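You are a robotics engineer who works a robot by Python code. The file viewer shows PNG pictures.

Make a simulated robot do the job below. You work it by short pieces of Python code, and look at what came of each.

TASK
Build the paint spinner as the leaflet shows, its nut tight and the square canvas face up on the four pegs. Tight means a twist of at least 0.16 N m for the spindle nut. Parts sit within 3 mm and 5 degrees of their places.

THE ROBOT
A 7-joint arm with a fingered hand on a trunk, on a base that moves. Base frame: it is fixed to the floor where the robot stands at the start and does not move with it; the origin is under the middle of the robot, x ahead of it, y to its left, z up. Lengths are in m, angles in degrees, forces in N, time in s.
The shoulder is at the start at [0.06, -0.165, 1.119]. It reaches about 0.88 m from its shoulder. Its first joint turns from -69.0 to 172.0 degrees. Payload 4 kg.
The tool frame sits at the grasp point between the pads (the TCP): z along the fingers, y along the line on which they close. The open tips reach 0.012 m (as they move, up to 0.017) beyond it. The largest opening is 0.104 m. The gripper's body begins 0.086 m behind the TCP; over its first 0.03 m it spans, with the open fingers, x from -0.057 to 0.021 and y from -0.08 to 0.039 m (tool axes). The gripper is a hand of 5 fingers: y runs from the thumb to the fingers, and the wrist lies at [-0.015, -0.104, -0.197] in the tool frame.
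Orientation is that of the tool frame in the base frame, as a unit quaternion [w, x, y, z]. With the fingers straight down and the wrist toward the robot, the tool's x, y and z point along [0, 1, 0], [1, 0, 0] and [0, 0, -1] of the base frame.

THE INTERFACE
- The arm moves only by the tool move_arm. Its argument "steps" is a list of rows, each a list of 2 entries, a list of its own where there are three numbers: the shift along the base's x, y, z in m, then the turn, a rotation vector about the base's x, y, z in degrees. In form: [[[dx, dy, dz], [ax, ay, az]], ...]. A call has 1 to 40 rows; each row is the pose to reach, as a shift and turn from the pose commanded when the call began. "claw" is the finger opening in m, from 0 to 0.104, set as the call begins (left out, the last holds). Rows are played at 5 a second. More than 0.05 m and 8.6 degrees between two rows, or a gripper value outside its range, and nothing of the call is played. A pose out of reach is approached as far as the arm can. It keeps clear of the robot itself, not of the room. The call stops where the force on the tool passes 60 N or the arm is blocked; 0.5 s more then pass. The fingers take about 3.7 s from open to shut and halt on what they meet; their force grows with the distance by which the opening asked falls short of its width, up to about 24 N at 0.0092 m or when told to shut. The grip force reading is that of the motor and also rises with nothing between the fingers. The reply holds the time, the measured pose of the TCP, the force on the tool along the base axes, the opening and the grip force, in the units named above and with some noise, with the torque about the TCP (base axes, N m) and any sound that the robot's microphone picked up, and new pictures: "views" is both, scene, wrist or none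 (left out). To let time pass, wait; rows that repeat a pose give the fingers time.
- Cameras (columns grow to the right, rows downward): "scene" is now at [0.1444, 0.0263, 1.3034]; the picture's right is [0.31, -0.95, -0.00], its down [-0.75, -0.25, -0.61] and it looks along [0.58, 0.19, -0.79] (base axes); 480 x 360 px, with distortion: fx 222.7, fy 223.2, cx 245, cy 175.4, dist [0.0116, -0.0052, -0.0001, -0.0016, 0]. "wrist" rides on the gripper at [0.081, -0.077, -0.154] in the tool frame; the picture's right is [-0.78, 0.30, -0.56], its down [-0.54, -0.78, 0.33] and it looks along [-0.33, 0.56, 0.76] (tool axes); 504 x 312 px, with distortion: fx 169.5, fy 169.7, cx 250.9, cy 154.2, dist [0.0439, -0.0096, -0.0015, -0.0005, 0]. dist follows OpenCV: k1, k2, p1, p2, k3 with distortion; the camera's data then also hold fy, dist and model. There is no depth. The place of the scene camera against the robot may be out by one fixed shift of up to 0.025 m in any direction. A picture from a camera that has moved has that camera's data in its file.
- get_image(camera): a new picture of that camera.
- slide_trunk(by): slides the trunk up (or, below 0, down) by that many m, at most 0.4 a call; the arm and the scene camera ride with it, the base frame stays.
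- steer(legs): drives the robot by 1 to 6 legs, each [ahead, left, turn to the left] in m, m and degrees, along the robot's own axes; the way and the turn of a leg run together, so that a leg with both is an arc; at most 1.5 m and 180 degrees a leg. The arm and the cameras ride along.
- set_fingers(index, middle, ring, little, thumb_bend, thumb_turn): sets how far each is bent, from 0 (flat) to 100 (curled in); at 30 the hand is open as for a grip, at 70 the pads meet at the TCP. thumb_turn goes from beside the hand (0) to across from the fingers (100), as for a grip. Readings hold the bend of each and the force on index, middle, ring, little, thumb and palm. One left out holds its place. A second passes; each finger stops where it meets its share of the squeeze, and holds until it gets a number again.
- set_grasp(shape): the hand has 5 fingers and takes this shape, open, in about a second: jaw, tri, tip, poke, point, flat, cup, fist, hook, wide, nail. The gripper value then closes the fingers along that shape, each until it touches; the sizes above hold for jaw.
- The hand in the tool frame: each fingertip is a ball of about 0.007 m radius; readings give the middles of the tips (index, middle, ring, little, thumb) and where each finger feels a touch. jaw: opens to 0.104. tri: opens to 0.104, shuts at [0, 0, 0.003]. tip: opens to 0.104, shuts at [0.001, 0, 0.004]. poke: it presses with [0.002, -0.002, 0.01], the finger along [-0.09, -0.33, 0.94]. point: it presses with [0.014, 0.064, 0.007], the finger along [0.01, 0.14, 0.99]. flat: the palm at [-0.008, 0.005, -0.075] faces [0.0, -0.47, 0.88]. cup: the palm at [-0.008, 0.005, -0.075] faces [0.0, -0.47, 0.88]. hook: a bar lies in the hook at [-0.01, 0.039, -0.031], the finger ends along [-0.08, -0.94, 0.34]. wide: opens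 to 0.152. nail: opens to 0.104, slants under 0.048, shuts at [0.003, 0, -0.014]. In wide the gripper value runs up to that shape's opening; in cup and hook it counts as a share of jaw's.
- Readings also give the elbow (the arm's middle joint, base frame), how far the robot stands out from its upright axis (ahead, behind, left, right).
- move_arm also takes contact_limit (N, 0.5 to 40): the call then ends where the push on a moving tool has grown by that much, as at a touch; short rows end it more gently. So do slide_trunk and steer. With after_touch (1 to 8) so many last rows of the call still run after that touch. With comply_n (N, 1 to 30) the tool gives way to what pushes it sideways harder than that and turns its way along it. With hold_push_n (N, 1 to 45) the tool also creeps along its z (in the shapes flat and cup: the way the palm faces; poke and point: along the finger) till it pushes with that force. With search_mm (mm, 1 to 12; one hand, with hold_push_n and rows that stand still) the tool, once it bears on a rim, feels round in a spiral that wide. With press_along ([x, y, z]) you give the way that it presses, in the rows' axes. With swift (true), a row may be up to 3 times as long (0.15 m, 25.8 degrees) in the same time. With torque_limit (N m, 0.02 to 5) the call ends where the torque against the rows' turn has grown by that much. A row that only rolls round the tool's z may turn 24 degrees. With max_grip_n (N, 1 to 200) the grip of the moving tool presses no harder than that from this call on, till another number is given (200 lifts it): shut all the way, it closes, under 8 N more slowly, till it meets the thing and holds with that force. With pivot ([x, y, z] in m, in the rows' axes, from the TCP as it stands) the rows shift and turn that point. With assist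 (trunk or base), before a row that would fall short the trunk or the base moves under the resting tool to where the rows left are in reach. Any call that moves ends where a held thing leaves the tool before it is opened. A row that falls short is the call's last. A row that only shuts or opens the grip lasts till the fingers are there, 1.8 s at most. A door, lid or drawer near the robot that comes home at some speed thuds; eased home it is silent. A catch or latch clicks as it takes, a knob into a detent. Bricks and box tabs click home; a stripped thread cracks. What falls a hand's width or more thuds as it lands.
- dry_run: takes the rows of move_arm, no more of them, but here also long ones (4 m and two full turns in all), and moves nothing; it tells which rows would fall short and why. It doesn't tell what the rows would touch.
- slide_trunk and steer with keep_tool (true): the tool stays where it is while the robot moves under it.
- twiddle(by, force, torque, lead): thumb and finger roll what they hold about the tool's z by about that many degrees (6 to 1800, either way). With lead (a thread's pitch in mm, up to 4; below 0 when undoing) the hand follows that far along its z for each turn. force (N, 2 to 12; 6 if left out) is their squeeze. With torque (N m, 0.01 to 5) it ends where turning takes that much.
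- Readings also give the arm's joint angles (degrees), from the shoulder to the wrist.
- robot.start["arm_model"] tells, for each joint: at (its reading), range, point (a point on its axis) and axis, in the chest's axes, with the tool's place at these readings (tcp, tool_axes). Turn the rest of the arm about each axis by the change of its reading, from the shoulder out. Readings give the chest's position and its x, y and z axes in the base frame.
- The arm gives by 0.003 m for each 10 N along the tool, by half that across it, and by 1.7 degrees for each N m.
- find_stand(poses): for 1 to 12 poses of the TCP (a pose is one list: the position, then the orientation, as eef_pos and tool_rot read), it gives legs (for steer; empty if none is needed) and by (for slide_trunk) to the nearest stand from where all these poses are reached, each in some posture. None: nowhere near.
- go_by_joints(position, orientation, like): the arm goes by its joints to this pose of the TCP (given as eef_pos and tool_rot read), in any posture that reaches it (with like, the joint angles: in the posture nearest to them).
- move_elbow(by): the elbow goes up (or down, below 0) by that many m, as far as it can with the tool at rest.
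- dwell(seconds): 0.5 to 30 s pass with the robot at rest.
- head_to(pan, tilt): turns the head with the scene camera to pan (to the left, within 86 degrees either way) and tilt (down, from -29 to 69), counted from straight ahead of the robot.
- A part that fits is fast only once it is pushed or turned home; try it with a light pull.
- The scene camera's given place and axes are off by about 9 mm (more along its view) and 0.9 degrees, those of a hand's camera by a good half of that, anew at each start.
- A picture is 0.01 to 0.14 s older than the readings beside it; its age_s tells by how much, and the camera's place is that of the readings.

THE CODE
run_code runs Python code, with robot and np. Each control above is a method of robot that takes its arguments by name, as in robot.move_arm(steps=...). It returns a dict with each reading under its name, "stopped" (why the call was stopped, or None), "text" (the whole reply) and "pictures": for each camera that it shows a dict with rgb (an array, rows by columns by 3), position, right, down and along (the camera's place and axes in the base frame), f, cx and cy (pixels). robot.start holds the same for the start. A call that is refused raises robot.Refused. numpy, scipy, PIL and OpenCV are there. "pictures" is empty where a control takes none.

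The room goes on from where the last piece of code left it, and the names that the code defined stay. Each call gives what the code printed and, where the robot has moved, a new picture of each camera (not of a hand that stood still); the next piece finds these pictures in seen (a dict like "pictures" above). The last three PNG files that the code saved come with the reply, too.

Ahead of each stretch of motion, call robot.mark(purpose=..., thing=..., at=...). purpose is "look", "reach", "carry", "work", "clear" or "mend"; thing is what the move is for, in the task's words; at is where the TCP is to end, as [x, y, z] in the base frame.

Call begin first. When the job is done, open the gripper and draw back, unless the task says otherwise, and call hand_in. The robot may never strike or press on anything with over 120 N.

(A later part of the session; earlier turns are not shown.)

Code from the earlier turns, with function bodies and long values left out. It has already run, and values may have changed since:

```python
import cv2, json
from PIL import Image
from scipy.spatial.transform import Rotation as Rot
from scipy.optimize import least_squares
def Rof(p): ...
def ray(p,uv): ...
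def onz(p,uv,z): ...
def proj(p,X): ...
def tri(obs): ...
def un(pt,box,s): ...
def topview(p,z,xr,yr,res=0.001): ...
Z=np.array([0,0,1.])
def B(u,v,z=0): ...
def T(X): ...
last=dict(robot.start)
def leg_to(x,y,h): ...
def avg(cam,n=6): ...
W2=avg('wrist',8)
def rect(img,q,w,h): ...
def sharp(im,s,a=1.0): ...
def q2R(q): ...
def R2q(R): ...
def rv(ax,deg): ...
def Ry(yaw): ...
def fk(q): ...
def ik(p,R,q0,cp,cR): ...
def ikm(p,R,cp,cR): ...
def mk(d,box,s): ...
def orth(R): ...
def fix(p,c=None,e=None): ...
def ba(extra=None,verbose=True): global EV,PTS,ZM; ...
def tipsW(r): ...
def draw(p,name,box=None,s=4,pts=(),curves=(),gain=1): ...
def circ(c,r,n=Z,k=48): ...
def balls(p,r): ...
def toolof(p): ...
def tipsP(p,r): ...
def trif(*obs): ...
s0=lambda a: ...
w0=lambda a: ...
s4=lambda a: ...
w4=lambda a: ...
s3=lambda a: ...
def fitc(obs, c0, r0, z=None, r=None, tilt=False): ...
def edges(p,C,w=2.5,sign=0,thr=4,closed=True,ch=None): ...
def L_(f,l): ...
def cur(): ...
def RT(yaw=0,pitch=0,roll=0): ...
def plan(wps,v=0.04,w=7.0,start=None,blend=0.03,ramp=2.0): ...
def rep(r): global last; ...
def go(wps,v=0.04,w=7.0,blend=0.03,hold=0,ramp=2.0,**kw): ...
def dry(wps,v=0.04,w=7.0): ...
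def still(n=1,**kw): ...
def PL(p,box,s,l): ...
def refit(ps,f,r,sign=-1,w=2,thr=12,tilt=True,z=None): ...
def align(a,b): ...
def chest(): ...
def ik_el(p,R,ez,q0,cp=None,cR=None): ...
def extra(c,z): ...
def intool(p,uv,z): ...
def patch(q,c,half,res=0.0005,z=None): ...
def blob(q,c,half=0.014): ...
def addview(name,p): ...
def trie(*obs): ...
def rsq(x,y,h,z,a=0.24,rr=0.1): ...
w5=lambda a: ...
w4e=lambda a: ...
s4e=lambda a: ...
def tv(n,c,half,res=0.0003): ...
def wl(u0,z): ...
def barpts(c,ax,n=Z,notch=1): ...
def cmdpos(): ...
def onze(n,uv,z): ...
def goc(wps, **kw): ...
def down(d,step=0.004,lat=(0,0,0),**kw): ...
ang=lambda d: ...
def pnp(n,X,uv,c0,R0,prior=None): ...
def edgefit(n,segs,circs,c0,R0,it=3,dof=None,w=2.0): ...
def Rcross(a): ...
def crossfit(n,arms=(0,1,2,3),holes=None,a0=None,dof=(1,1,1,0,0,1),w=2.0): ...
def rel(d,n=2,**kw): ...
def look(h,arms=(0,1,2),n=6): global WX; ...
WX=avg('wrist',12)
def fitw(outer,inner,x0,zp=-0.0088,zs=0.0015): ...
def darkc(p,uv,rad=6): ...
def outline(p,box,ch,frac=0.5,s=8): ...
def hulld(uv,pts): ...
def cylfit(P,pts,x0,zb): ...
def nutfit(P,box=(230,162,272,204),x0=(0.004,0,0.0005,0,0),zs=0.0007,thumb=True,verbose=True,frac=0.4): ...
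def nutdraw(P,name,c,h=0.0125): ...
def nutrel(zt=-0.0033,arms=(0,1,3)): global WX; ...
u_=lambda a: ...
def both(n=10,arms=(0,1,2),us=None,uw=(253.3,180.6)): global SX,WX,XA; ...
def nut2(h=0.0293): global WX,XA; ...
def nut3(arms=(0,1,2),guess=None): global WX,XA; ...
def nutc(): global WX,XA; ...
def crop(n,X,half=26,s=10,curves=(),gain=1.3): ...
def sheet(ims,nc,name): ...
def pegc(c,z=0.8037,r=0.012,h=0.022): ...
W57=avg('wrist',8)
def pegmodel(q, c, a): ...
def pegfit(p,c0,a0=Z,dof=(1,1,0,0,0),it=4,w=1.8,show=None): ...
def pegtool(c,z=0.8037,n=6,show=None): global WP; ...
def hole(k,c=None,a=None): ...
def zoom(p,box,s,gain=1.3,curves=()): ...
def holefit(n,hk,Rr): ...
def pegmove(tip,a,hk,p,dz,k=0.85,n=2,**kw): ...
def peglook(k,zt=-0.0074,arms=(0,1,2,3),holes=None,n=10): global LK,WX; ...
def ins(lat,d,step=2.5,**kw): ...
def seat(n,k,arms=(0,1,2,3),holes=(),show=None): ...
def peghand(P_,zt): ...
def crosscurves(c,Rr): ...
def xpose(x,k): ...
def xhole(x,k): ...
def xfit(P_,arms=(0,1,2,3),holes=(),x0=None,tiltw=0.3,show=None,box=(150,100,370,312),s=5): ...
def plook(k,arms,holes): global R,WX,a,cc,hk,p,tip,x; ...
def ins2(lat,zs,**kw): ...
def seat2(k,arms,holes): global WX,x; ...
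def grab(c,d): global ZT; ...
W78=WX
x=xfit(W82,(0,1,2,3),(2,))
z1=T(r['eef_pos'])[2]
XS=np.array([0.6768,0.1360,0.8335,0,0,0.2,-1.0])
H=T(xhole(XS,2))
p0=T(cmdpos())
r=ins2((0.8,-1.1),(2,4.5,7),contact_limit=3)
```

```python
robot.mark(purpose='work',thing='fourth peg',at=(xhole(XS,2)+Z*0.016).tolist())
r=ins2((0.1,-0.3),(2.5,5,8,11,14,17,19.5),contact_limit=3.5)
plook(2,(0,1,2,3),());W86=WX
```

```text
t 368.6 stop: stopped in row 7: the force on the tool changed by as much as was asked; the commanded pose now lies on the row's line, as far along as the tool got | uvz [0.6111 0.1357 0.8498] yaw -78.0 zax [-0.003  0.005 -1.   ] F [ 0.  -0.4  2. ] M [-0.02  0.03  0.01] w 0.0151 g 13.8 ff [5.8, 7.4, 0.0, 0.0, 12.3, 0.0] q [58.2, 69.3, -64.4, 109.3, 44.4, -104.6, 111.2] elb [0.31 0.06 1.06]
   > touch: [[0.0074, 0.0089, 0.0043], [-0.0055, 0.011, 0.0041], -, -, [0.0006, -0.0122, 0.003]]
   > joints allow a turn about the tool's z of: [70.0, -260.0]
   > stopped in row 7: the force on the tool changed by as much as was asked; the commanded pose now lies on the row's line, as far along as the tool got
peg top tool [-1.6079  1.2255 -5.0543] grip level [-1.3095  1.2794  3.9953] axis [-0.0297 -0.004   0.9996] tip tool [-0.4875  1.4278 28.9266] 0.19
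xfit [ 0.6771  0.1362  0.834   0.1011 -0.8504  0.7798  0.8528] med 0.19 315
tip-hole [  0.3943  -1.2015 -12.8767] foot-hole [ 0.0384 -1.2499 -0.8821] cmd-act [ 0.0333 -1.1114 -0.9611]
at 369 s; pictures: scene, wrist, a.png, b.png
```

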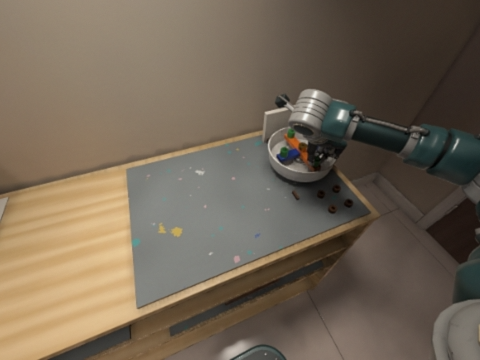

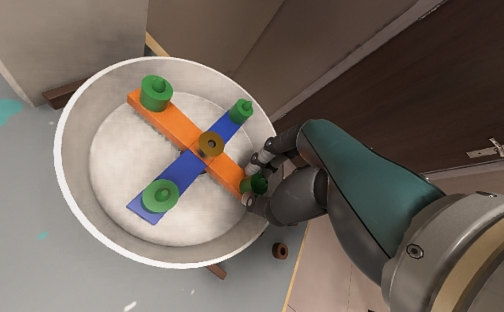

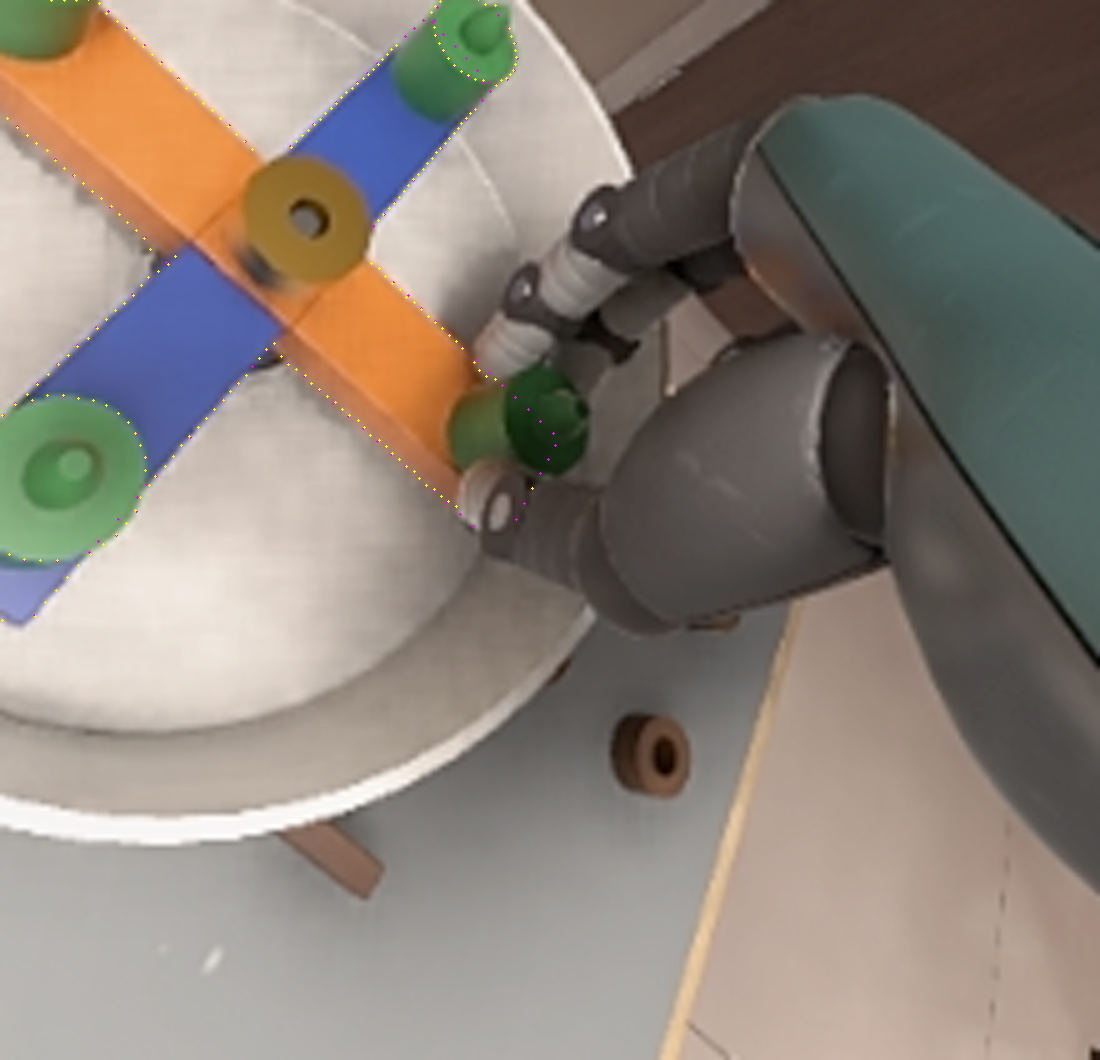

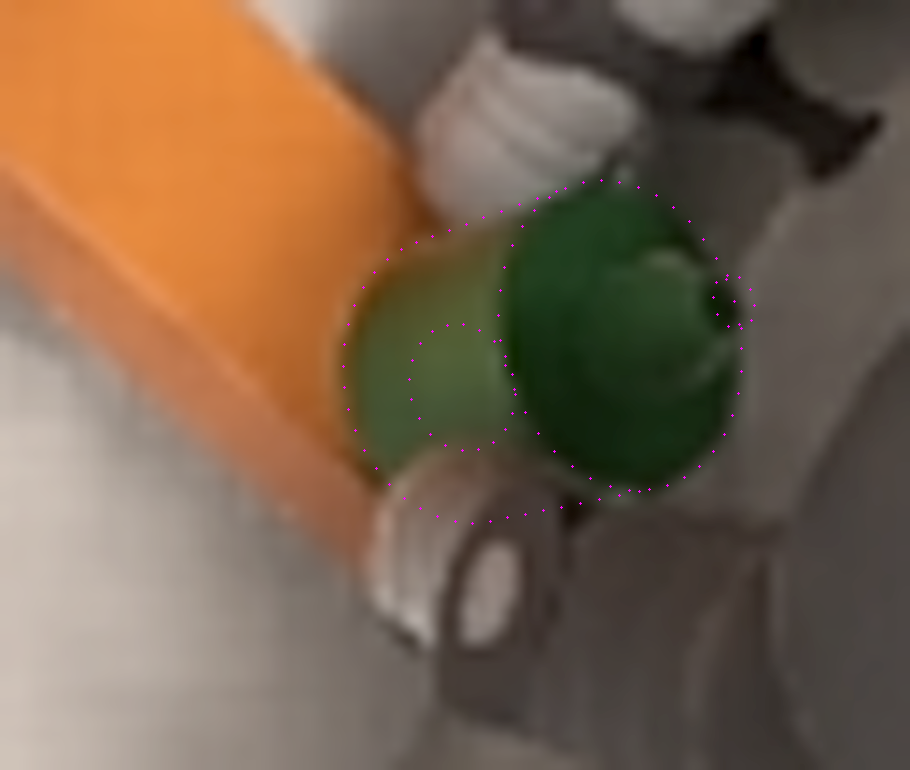

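```python
robot.mark(purpose='clear',thing='fourth peg',at=(xhole(XS,2)+Z*0.06).tolist())
r=still(1,claw=0.032);seat2(2,(0,1,2,3),());W87=WX;X87=x.copy()
def boxc(c,Q,h,n=16):
    cs=[]
    for i in range(3):
        j,k=[(1,2),(0,2),(0,1)][i]
        for s1 in(-1,1):
            for s2 in(-1,1):
                a=np.zeros(3);a[j]=s1*h[j];a[k]=s2*h[k];b=a.copy();a[i]=-h[i];b[i]=h[i];cs.append(c+np.linspace(a,b,n if h[i]>0.02 else 3)@Q.T)
    return cs
QT=np.c_[B(1,0,0),B(0,1,0),Z]
cs=boxc(B(0.824,0.1315,0.8283),QT,(0.0045,0.06,0.06))
Image.fromarray(zoom(W78,(0,40,220,170),6,curves=cs)).save('a.png');Image.fromarray(zoom(W57,(320,50,400,135),10,curves=cs)).save('c.png')
```

```text
t 370.3 stop: None | uvz [0.6112 0.1359 0.8493] yaw -77.9 zax [-0.003  0.005 -1.   ] F [-0.4  0.4 -0.5] M [-0.03  0.02  0.02] w 0.0336 g 0.0 ff [0.0, 0.0, 0.1, 0.0, 0.0, 0.0] q [58.2, 69.4, -64.4, 109.3, 44.4, -104.5, 111.2] elb [0.31 0.06 1.06]
   > mean force: [-0.1, -0.07, 0.53]
   > joints allow a turn about the tool's z of: [70.0, -260.0]
xfit [ 0.6771  0.136   0.8336 -0.0485  0.1388  1.3916  0.8927] med 0.11 315
shoulder over bar 22.14317205527816 0.19253955431122358
at 370 s; pictures: scene, wrist, b.png, a.png, c.png
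```

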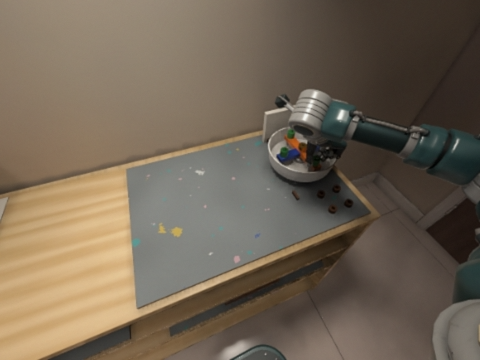

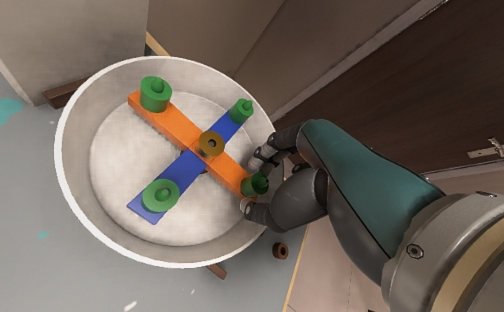

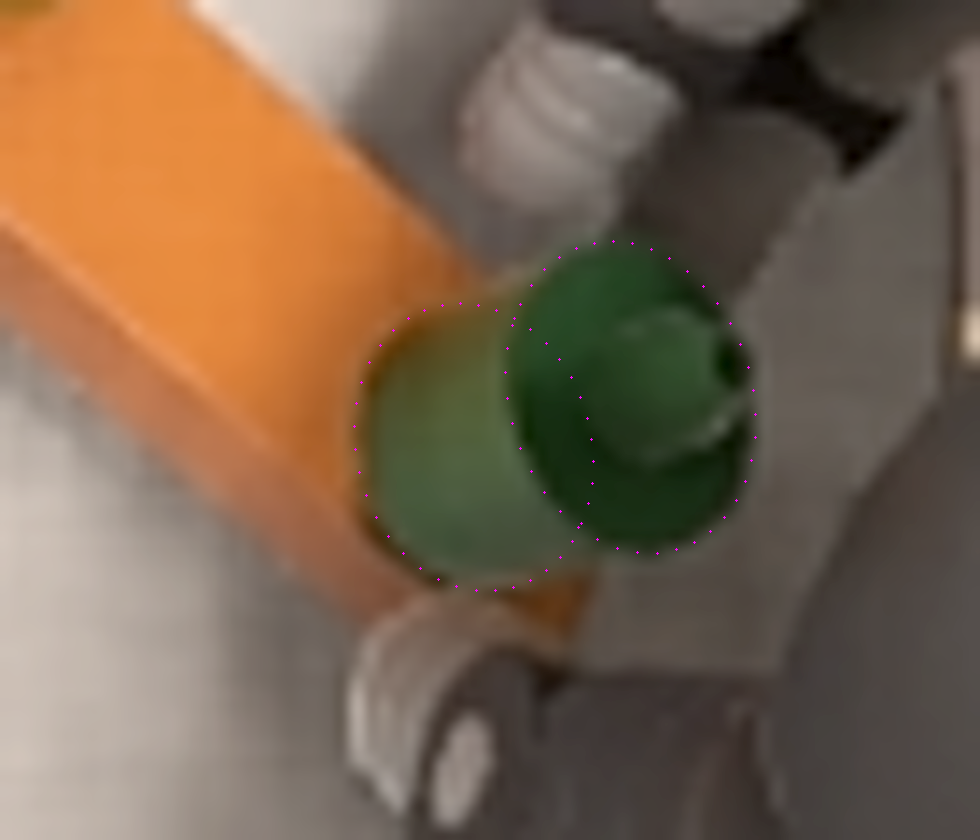

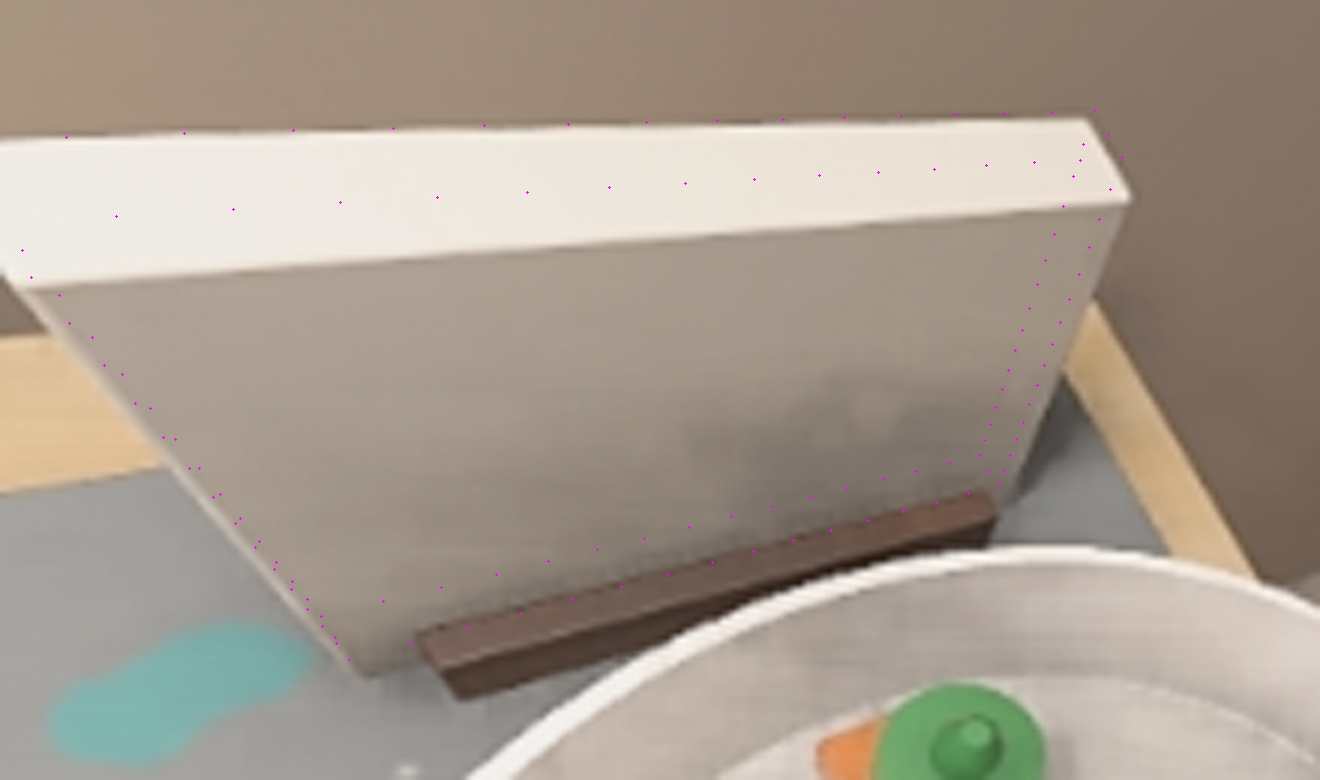

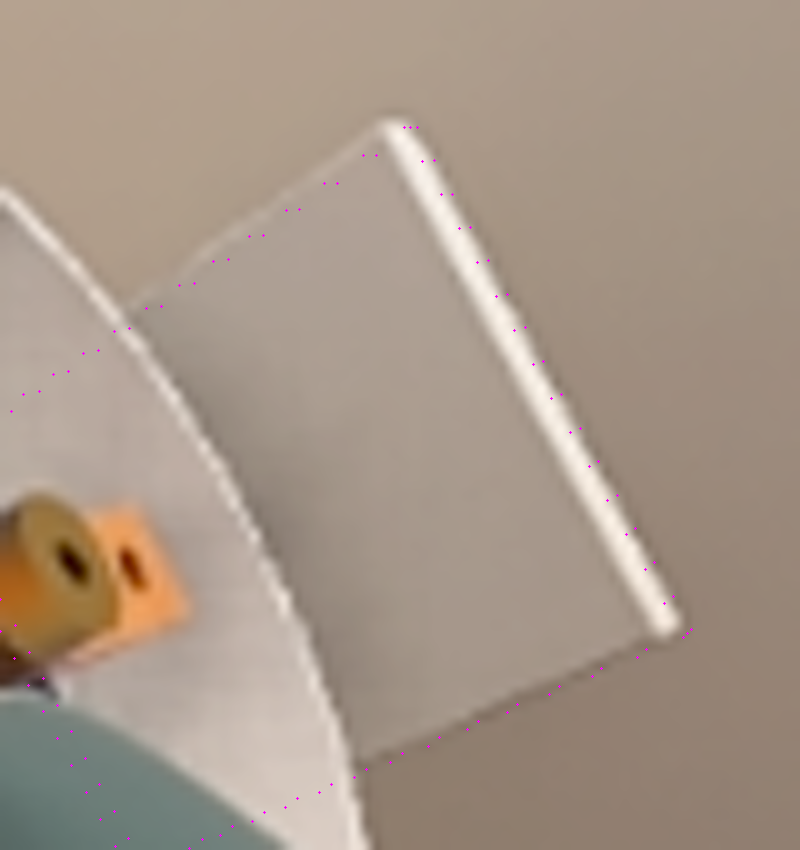

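```python
def boxedges(h):
    out=[]
    for i in range(3):
        j,k=[(1,2),(0,2),(0,1)][i]
        for s1 in(-1,1):
            for s2 in(-1,1):
                a=np.zeros(3);a[j]=s1*h[j];a[k]=s2*h[k];b=a.copy();a[i]=-h[i];b[i]=h[i];n1=np.zeros(3);n1[j]=s1;n2=np.zeros(3);n2[k]=s2;out.append((a,b,n1,n2))
    return out
obs=[('W78',(-1,-1,1),un((1131,198),(0,40),6)),('W78',(1,-1,1),un((1087,119),(0,40),6)),('W78',(-1,1,1),un((20,289),(0,40),6)),('W78',(-1,1,-1),un((362,680),(0,40),6)),('W57',(-1,1,1),un((382,130),(320,50),10)),('W57',(-1,-1,1),un((662,637),(320,50),10))]
def cpose(y): return B(*y[:3]),Rot.from_rotvec(np.radians(B(0,y[3],y[4]))).as_matrix()@QT,np.array([y[5],y[6],y[6]])
def f(y):
    c,Q,h=cpose(y);return np.r_[np.concatenate([proj(fix(globals()[n]),np.array([c+Q@(h*s)]))[0]-uv for n,s,uv in obs]),(y[2]-y[6]-0.7683)*1000]
s=least_squares(f,[0.82,0.1315,0.8283,0,0,0.008,0.06],x_scale=[1e-3]*3+[1,1,1e-3,1e-3]);print(s.x,s.fun.round(1));CV=s.x
cs=boxc(*cpose(CV))
sheet([crop(n,B(0.82,0.1315,0.85),half=100,s=3,curves=cs) for n in ['W79','W84','W69','W56']],2,'a.png')
sheet([cv2.resize(globals()[n]['rgb'],(504,340)) for n in ['S0','S1','S2','W0','W2','W4']],3,'b.png')
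```

```text
[ 0.8214  0.1326  0.8275 -0.5942 -0.4362  0.0075  0.0594] [ 0.1  0.  -0.3  0.2  0.2 -0.1 -0.5  0.3  0.5 -0.   0.2  0.2 -0.1]
at 370 s; pictures: a.png, b.png
```

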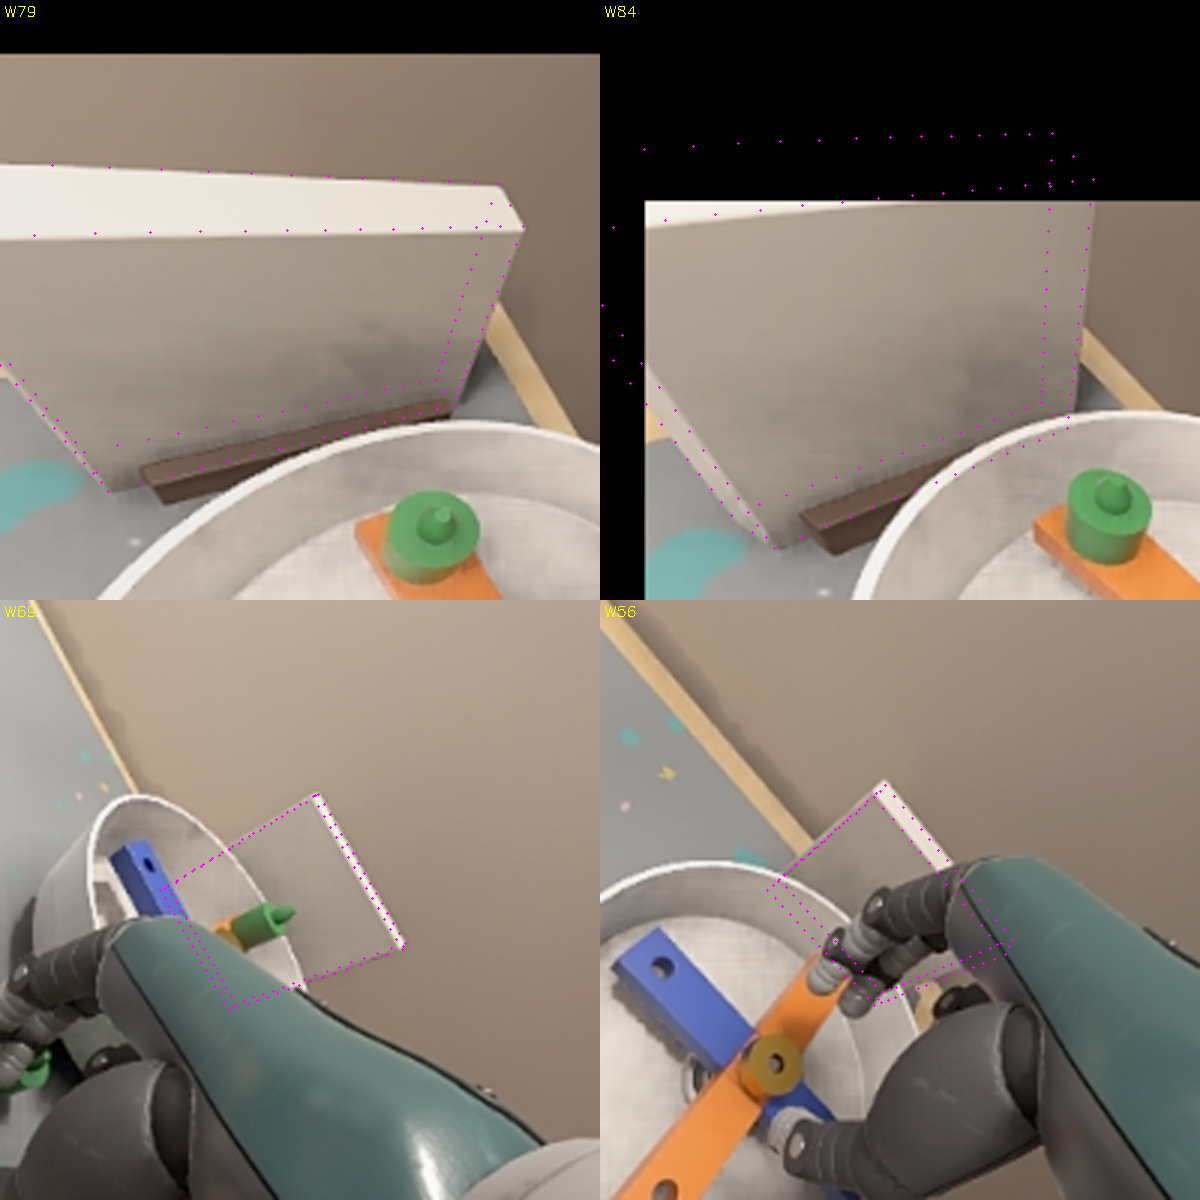

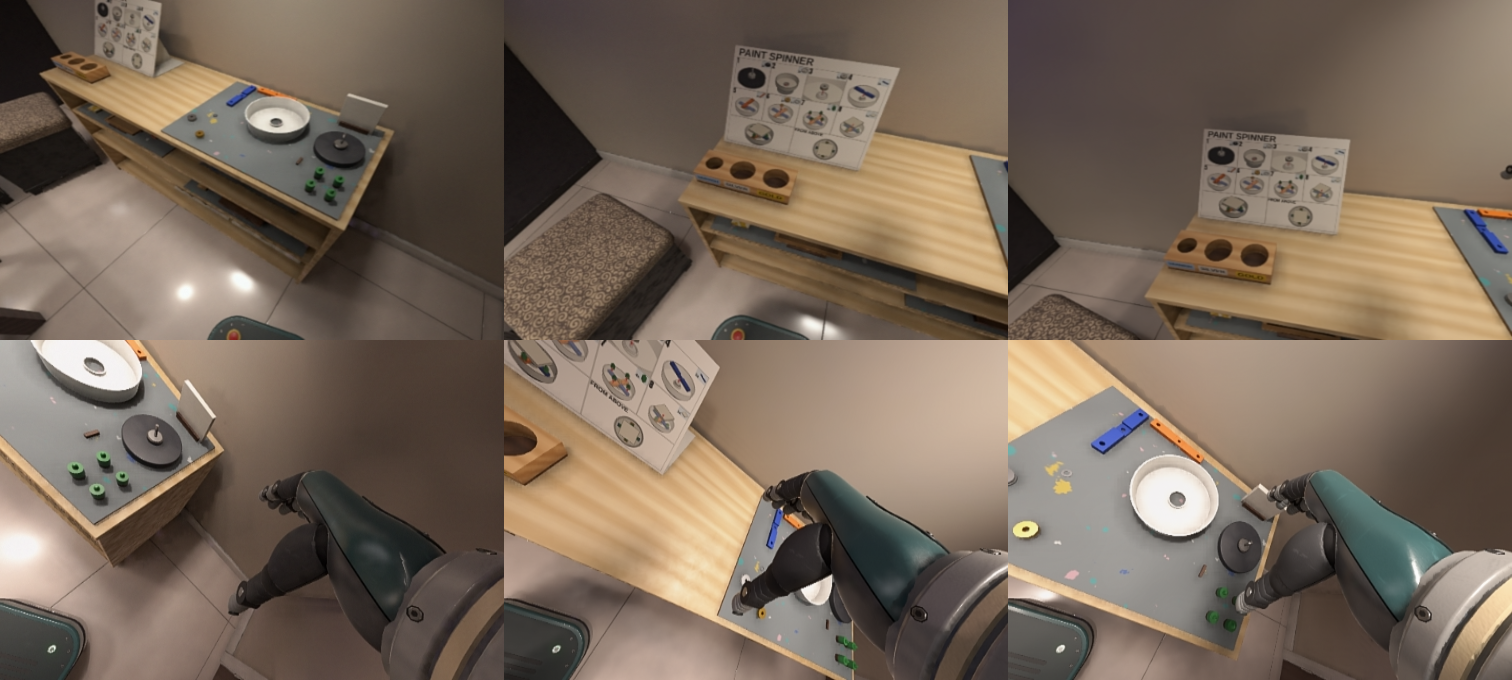

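```python
Image.fromarray(zoom(W2,(0,0,225,130),7,gain=1.5)).save('a.png')
for n in sorted([k for k in globals() if k[0]=='W' and k[1:].isdigit()],key=lambda k:int(k[1:])):
    o=T(globals()[n]['position'])
    if o[0]>0.76: print(n,o)
print(robot.start['text'][:1500])
```

```text
W22 [0.7731 0.5059 0.9772]
W23 [0.7754 0.5007 0.9353]
time_s: 0.0
eef_pos: [0.431, -0.2837, 1.1202]
tool_rot: [-0.002, 0.707, 0.708, 0.0]
wrist_force: [-0.3, -0.4, -0.7]
torque: [-0.02, 0.0, 0.01]
width: 0.1039
grip_force: 0.0
shape: jaw
bend: [30.0, 30.0, 30.0, 30.0, 30.0, 97.0]
finger forces: [0.0, 0.0, 0.0, 0.0, 0.1, 0.0]
fingertips: [[0.0061, 0.0581, 0.0032], [-0.0108, 0.0586, 0.0035], [-0.0275, 0.0594, 0.0002], [-0.043, 0.0577, -0.0191], [-0.0001, -0.0597, 0.0022]]
joint angles: [6.2, 115.0, 19.2, 121.7, 101.7, -67.4, 40.0]
elbow: [0.0609, -0.4688, 1.2689]
trunk travel left (down, up): [-0.614, 0.296]
robot x, y, heading: [0.0017, 0.0025, 0.1]
stands out: [0.508, 0.24, 0.24, 0.555]
chest position: [0.0018, -0.0036, 1.1192]
chest axes: [[1.0, 0.0, -0.0011], [0.0, 1.0, 0.0034], [0.0011, -0.0034, 1.0]]
head pan, tilt: [18.3, 52.3]
at 370 s; pictures: a.png
```

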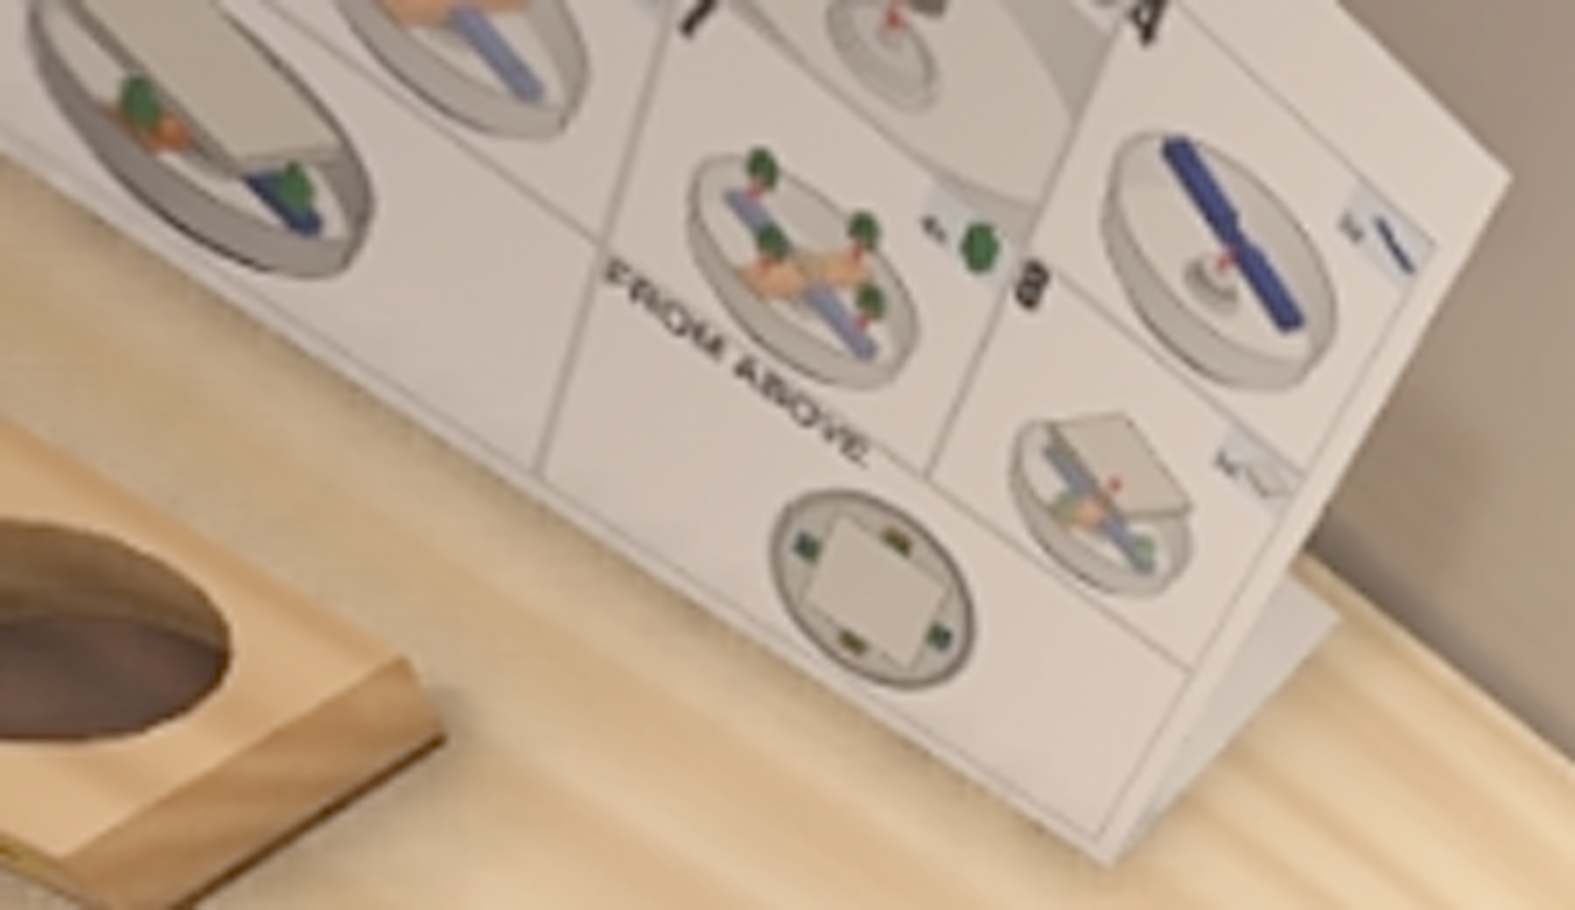

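```python
RG=RT(-90.4,0,60);print(T(RG[:,0]),T(RG[:,1]),T(RG[:,2]))
p0=T(cmdpos())
w1=[(B(p0[0],p0[1],0.915),None),(B(0.815,0.1326,0.935),RG)]
w2=w1+[(B(0.821,0.1326,0.877),RG)]
dry(w2)
w3=w2+[(B(0.821,0.1326,1.0),RG)]
for yw,P_ in [(1,(0.677,0.184)),(-89,(0.725,0.136))]:
    dry(w3+[(B(*P_,0.93),RT(yw,0,-30)),(B(*P_,0.863),RT(yw,0,-30))],v=0.08,w=14)
q0=np.array(last['joint angles'])
for ez in (0.95,1.05,1.15):
    print(ik_el(B(0.821,0.1326,0.877),RG,ez,q0),ik_el(B(0.677,0.184,0.863),RT(1,0,-30),ez,q0))
```

```text
[ 0.5    -0.0035  0.866 ] [-0.007 -1.    -0.   ] [ 0.866 -0.006 -0.5  ]
14 every row is in reach
fingertips at the last pose, as now bent (base frame): [[0.826, -0.122, 0.881], [0.819, -0.119, 0.867], [0.769, -0.074, 0.882], [0.759, -0.07, 0.876], [0.834, -0.075, 0.875]]
19 every row is in reach
fingertips at the last pose, as now bent (base frame): [[0.724, -0.01, 0.855], [0.721, -0.023, 0.863], [0.696, -0.001, 0.923], [0.693, -0.007, 0.934], [0.678, -0.004, 0.86]]
17 every row is in reach
fingertips at the last pose, as now bent (base frame): [[0.733, -0.091, 0.855], [0.72, -0.088, 0.863], [0.742, -0.063, 0.923], [0.736, -0.06, 0.934], [0.739, -0.044, 0.86]]
(array([ 39.,  49., -42.,  89.,  -4., -70., 147.]), np.float64(0.0), array([0.346, 0.12 , 0.95 ])) (array([ 32.,  53., -28., 111.,  21., -88.,  18.]), np.float64(0.0), array([0.312, 0.102, 0.95 ]))
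(array([ 69.,  58., -87.,  89.,   9., -69., 169.]), np.float64(0.0), array([0.372, 0.092, 1.05 ])) (array([ 60.,  66., -67., 111.,  32., -79.,  37.]), np.float64(0.0), array([0.323, 0.065, 1.05 ]))
(array([ 74.,  58., -95.,  89.,  11., -69., 172.]), np.float64(0.01), array([0.377, 0.092, 1.065])) (array([ 104.,   65., -122.,  111.,   39.,  -68.,   53.]), np.float64(0.0), array([0.345, 0.068, 1.15 ]))
at 370 s; pictures: scene, wrist
```

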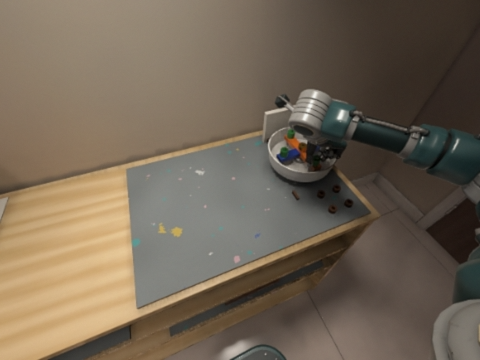

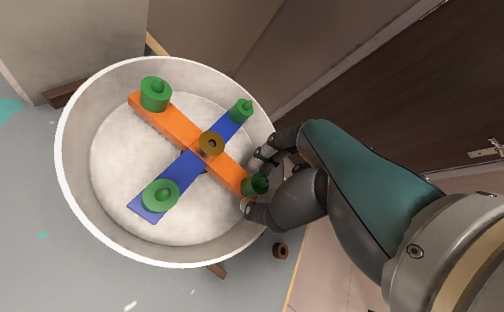

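```python
robot.mark(purpose='reach',thing='square canvas',at=B(0.821,0.1326,0.877).tolist())
r=goc([(B(p0[0],p0[1],0.91),None),(B(0.79,0.1326,0.965),RT(-90.4,0,5))],blend=0.025,claw=0.04)
r=rep(robot.set_grasp(shape='wide'));print(r['fingertips'],r['bend'])
W88=avg('wrist',10);draw(W88,'a.png',None,3)
Image.fromarray(crop('W88',B(0.829,0.1326,0.85),half=70,s=8)).save('b.png')
```

```text
t 372.7 stop: None | uvz [0.7873 0.1343 0.967 ] yaw -90.4 zax [ 0.086  0.004 -0.996] F [ 0.2  0.9 -0.7] M [-0.03 -0.01  0.04] w 0.0403 g 0.0 ff [0.0, 0.1, 0.0, 0.0, 0.0, 0.1] q [80.9, 40.8, -63.1, 63.3, 35.1, -109.6, 98.8] elb [0.45 0.16 1.09]
   > joints allow a turn about the tool's z of: [40.0, -160.0]
t 373.6 stop: None | uvz [0.7873 0.1343 0.9666] yaw -90.3 zax [ 0.088  0.004 -0.996] F [-1.  -0.3  0.5] M [0.   0.   0.01] w 0.1498 g 0.1 ff [0.1, 0.1, 0.0, 0.0, 0.1, 0.0] q [80.8, 40.9, -63.1, 63.5, 35.0, -109.5, 98.8] elb [0.45 0.16 1.09]
[[0.006, 0.0815, -0.0124], [-0.0114, 0.0818, -0.0125], [-0.0287, 0.0747, -0.0117], [-0.0463, 0.0692, -0.0286], [-0.0012, -0.082, -0.0144]] [16.0, 17.0, 21.0, 15.0, 0.0, 100.0]
at 374 s; pictures: scene, wrist, a.png, b.png
```

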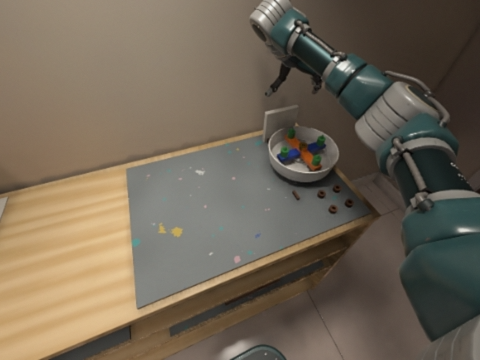

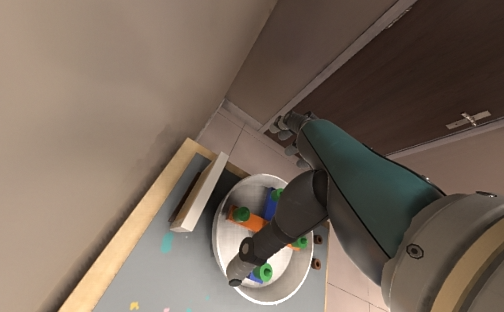

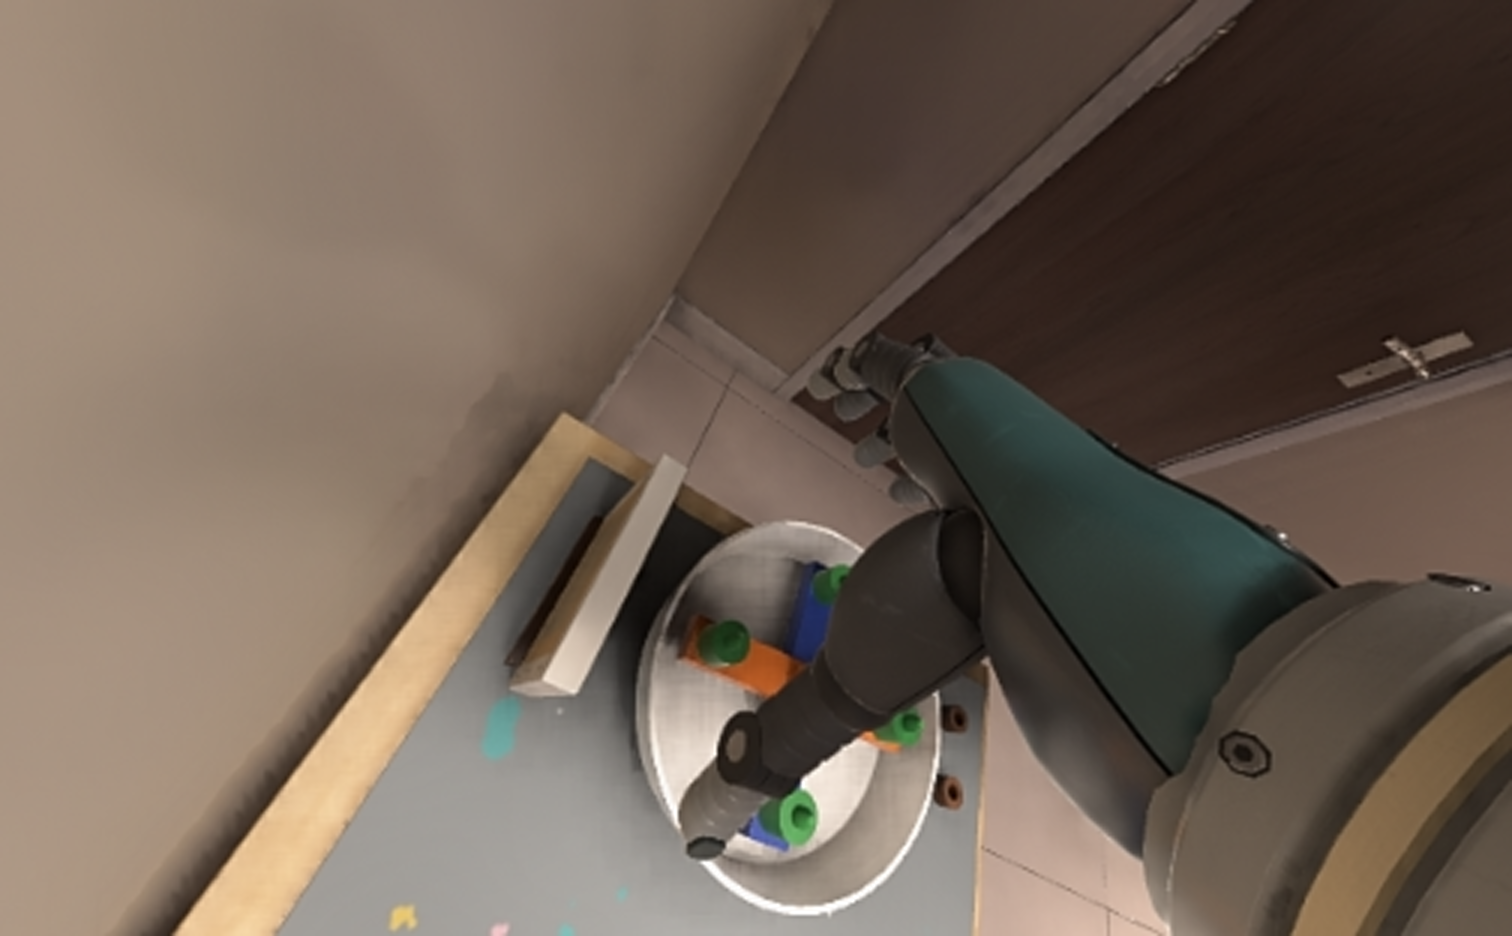

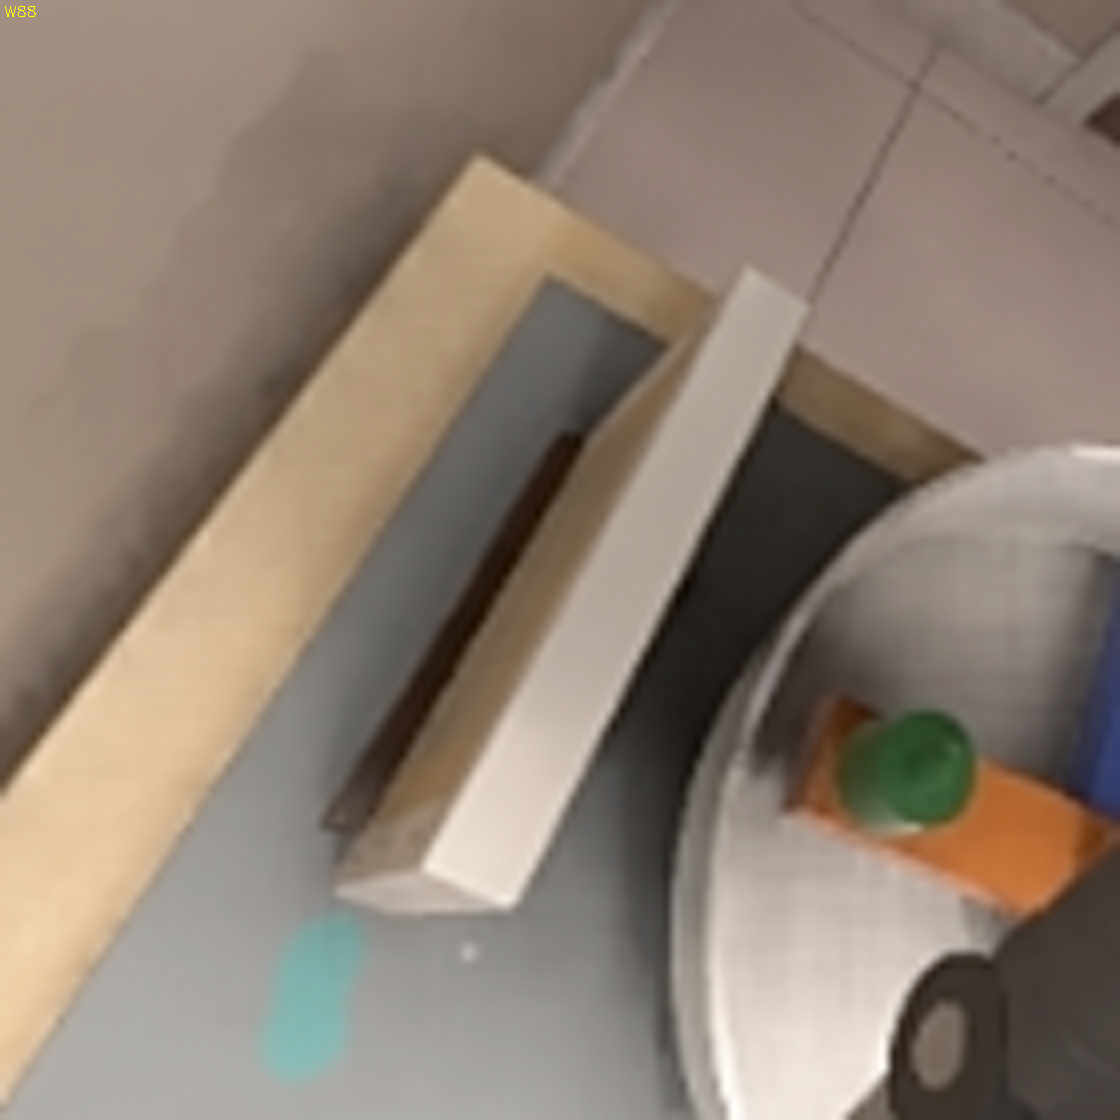

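```python
c88=proj(fix(W88),np.array([B(0.829,0.1326,0.85)]))[0].round().astype(int)-70
obs+=[('W88',s_,un(uv,c88,8)) for s_,uv in [((1,-1,1),(749,265)),((-1,-1,1),(809,303)),((1,1,1),(421,868)),((-1,1,1),(514,910)),((1,1,-1),(333,892))]]
s=least_squares(f,CV,x_scale=[1e-3]*3+[1,1,1e-3,1e-3]);print(s.x,s.fun.round(1));CV=s.x
r=goc([(B(0.823,0.1326,0.915),RG)],claw=0.138);print(r['fingertips'])
W89=avg('wrist',10);S89=avg('scene',8);cs=boxc(*cpose(CV))
draw(W89,'a.png',(120,80,400,312),5,curves=cs);draw(S89,'b.png',(240,70,380,210),8,gain=1.3)
```

```text
[ 0.8217  0.1326  0.8269 -0.3012 -0.622   0.0077  0.0594] [-0.2  0.1 -0.7 -0.  -0.2 -0.5 -0.5  0.5  0.3  0.1 -0.1  0.3 -0.1  0.1
  0.5  0.3  0.9 -0.2  0.9 -0.5 -0.  -0.7 -0.8]
t 376.0 stop: None | uvz [0.8225 0.1333 0.9152] yaw -90.5 zax [ 0.869 -0.01  -0.495] F [-0.5 -0.4  0.2] M [0.02 0.02 0.01] w 0.1382 g 0.0 ff [0.0, 0.0, 0.0, 0.0, 0.0, 0.0] q [54.3, 56.2, -60.0, 91.8, 4.9, -73.5, 153.8] elb [0.36 0.1  1.01]
   > joints allow a turn about the tool's z of: [200.0, -110.0]
[[0.0055, 0.0753, -0.0081], [-0.0115, 0.0757, -0.0075], [-0.027, 0.0777, -0.0113], [-0.0441, 0.0713, -0.031], [-0.0003, -0.0771, -0.0088]]
at 376 s; pictures: scene, wrist, a.png, b.png
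```

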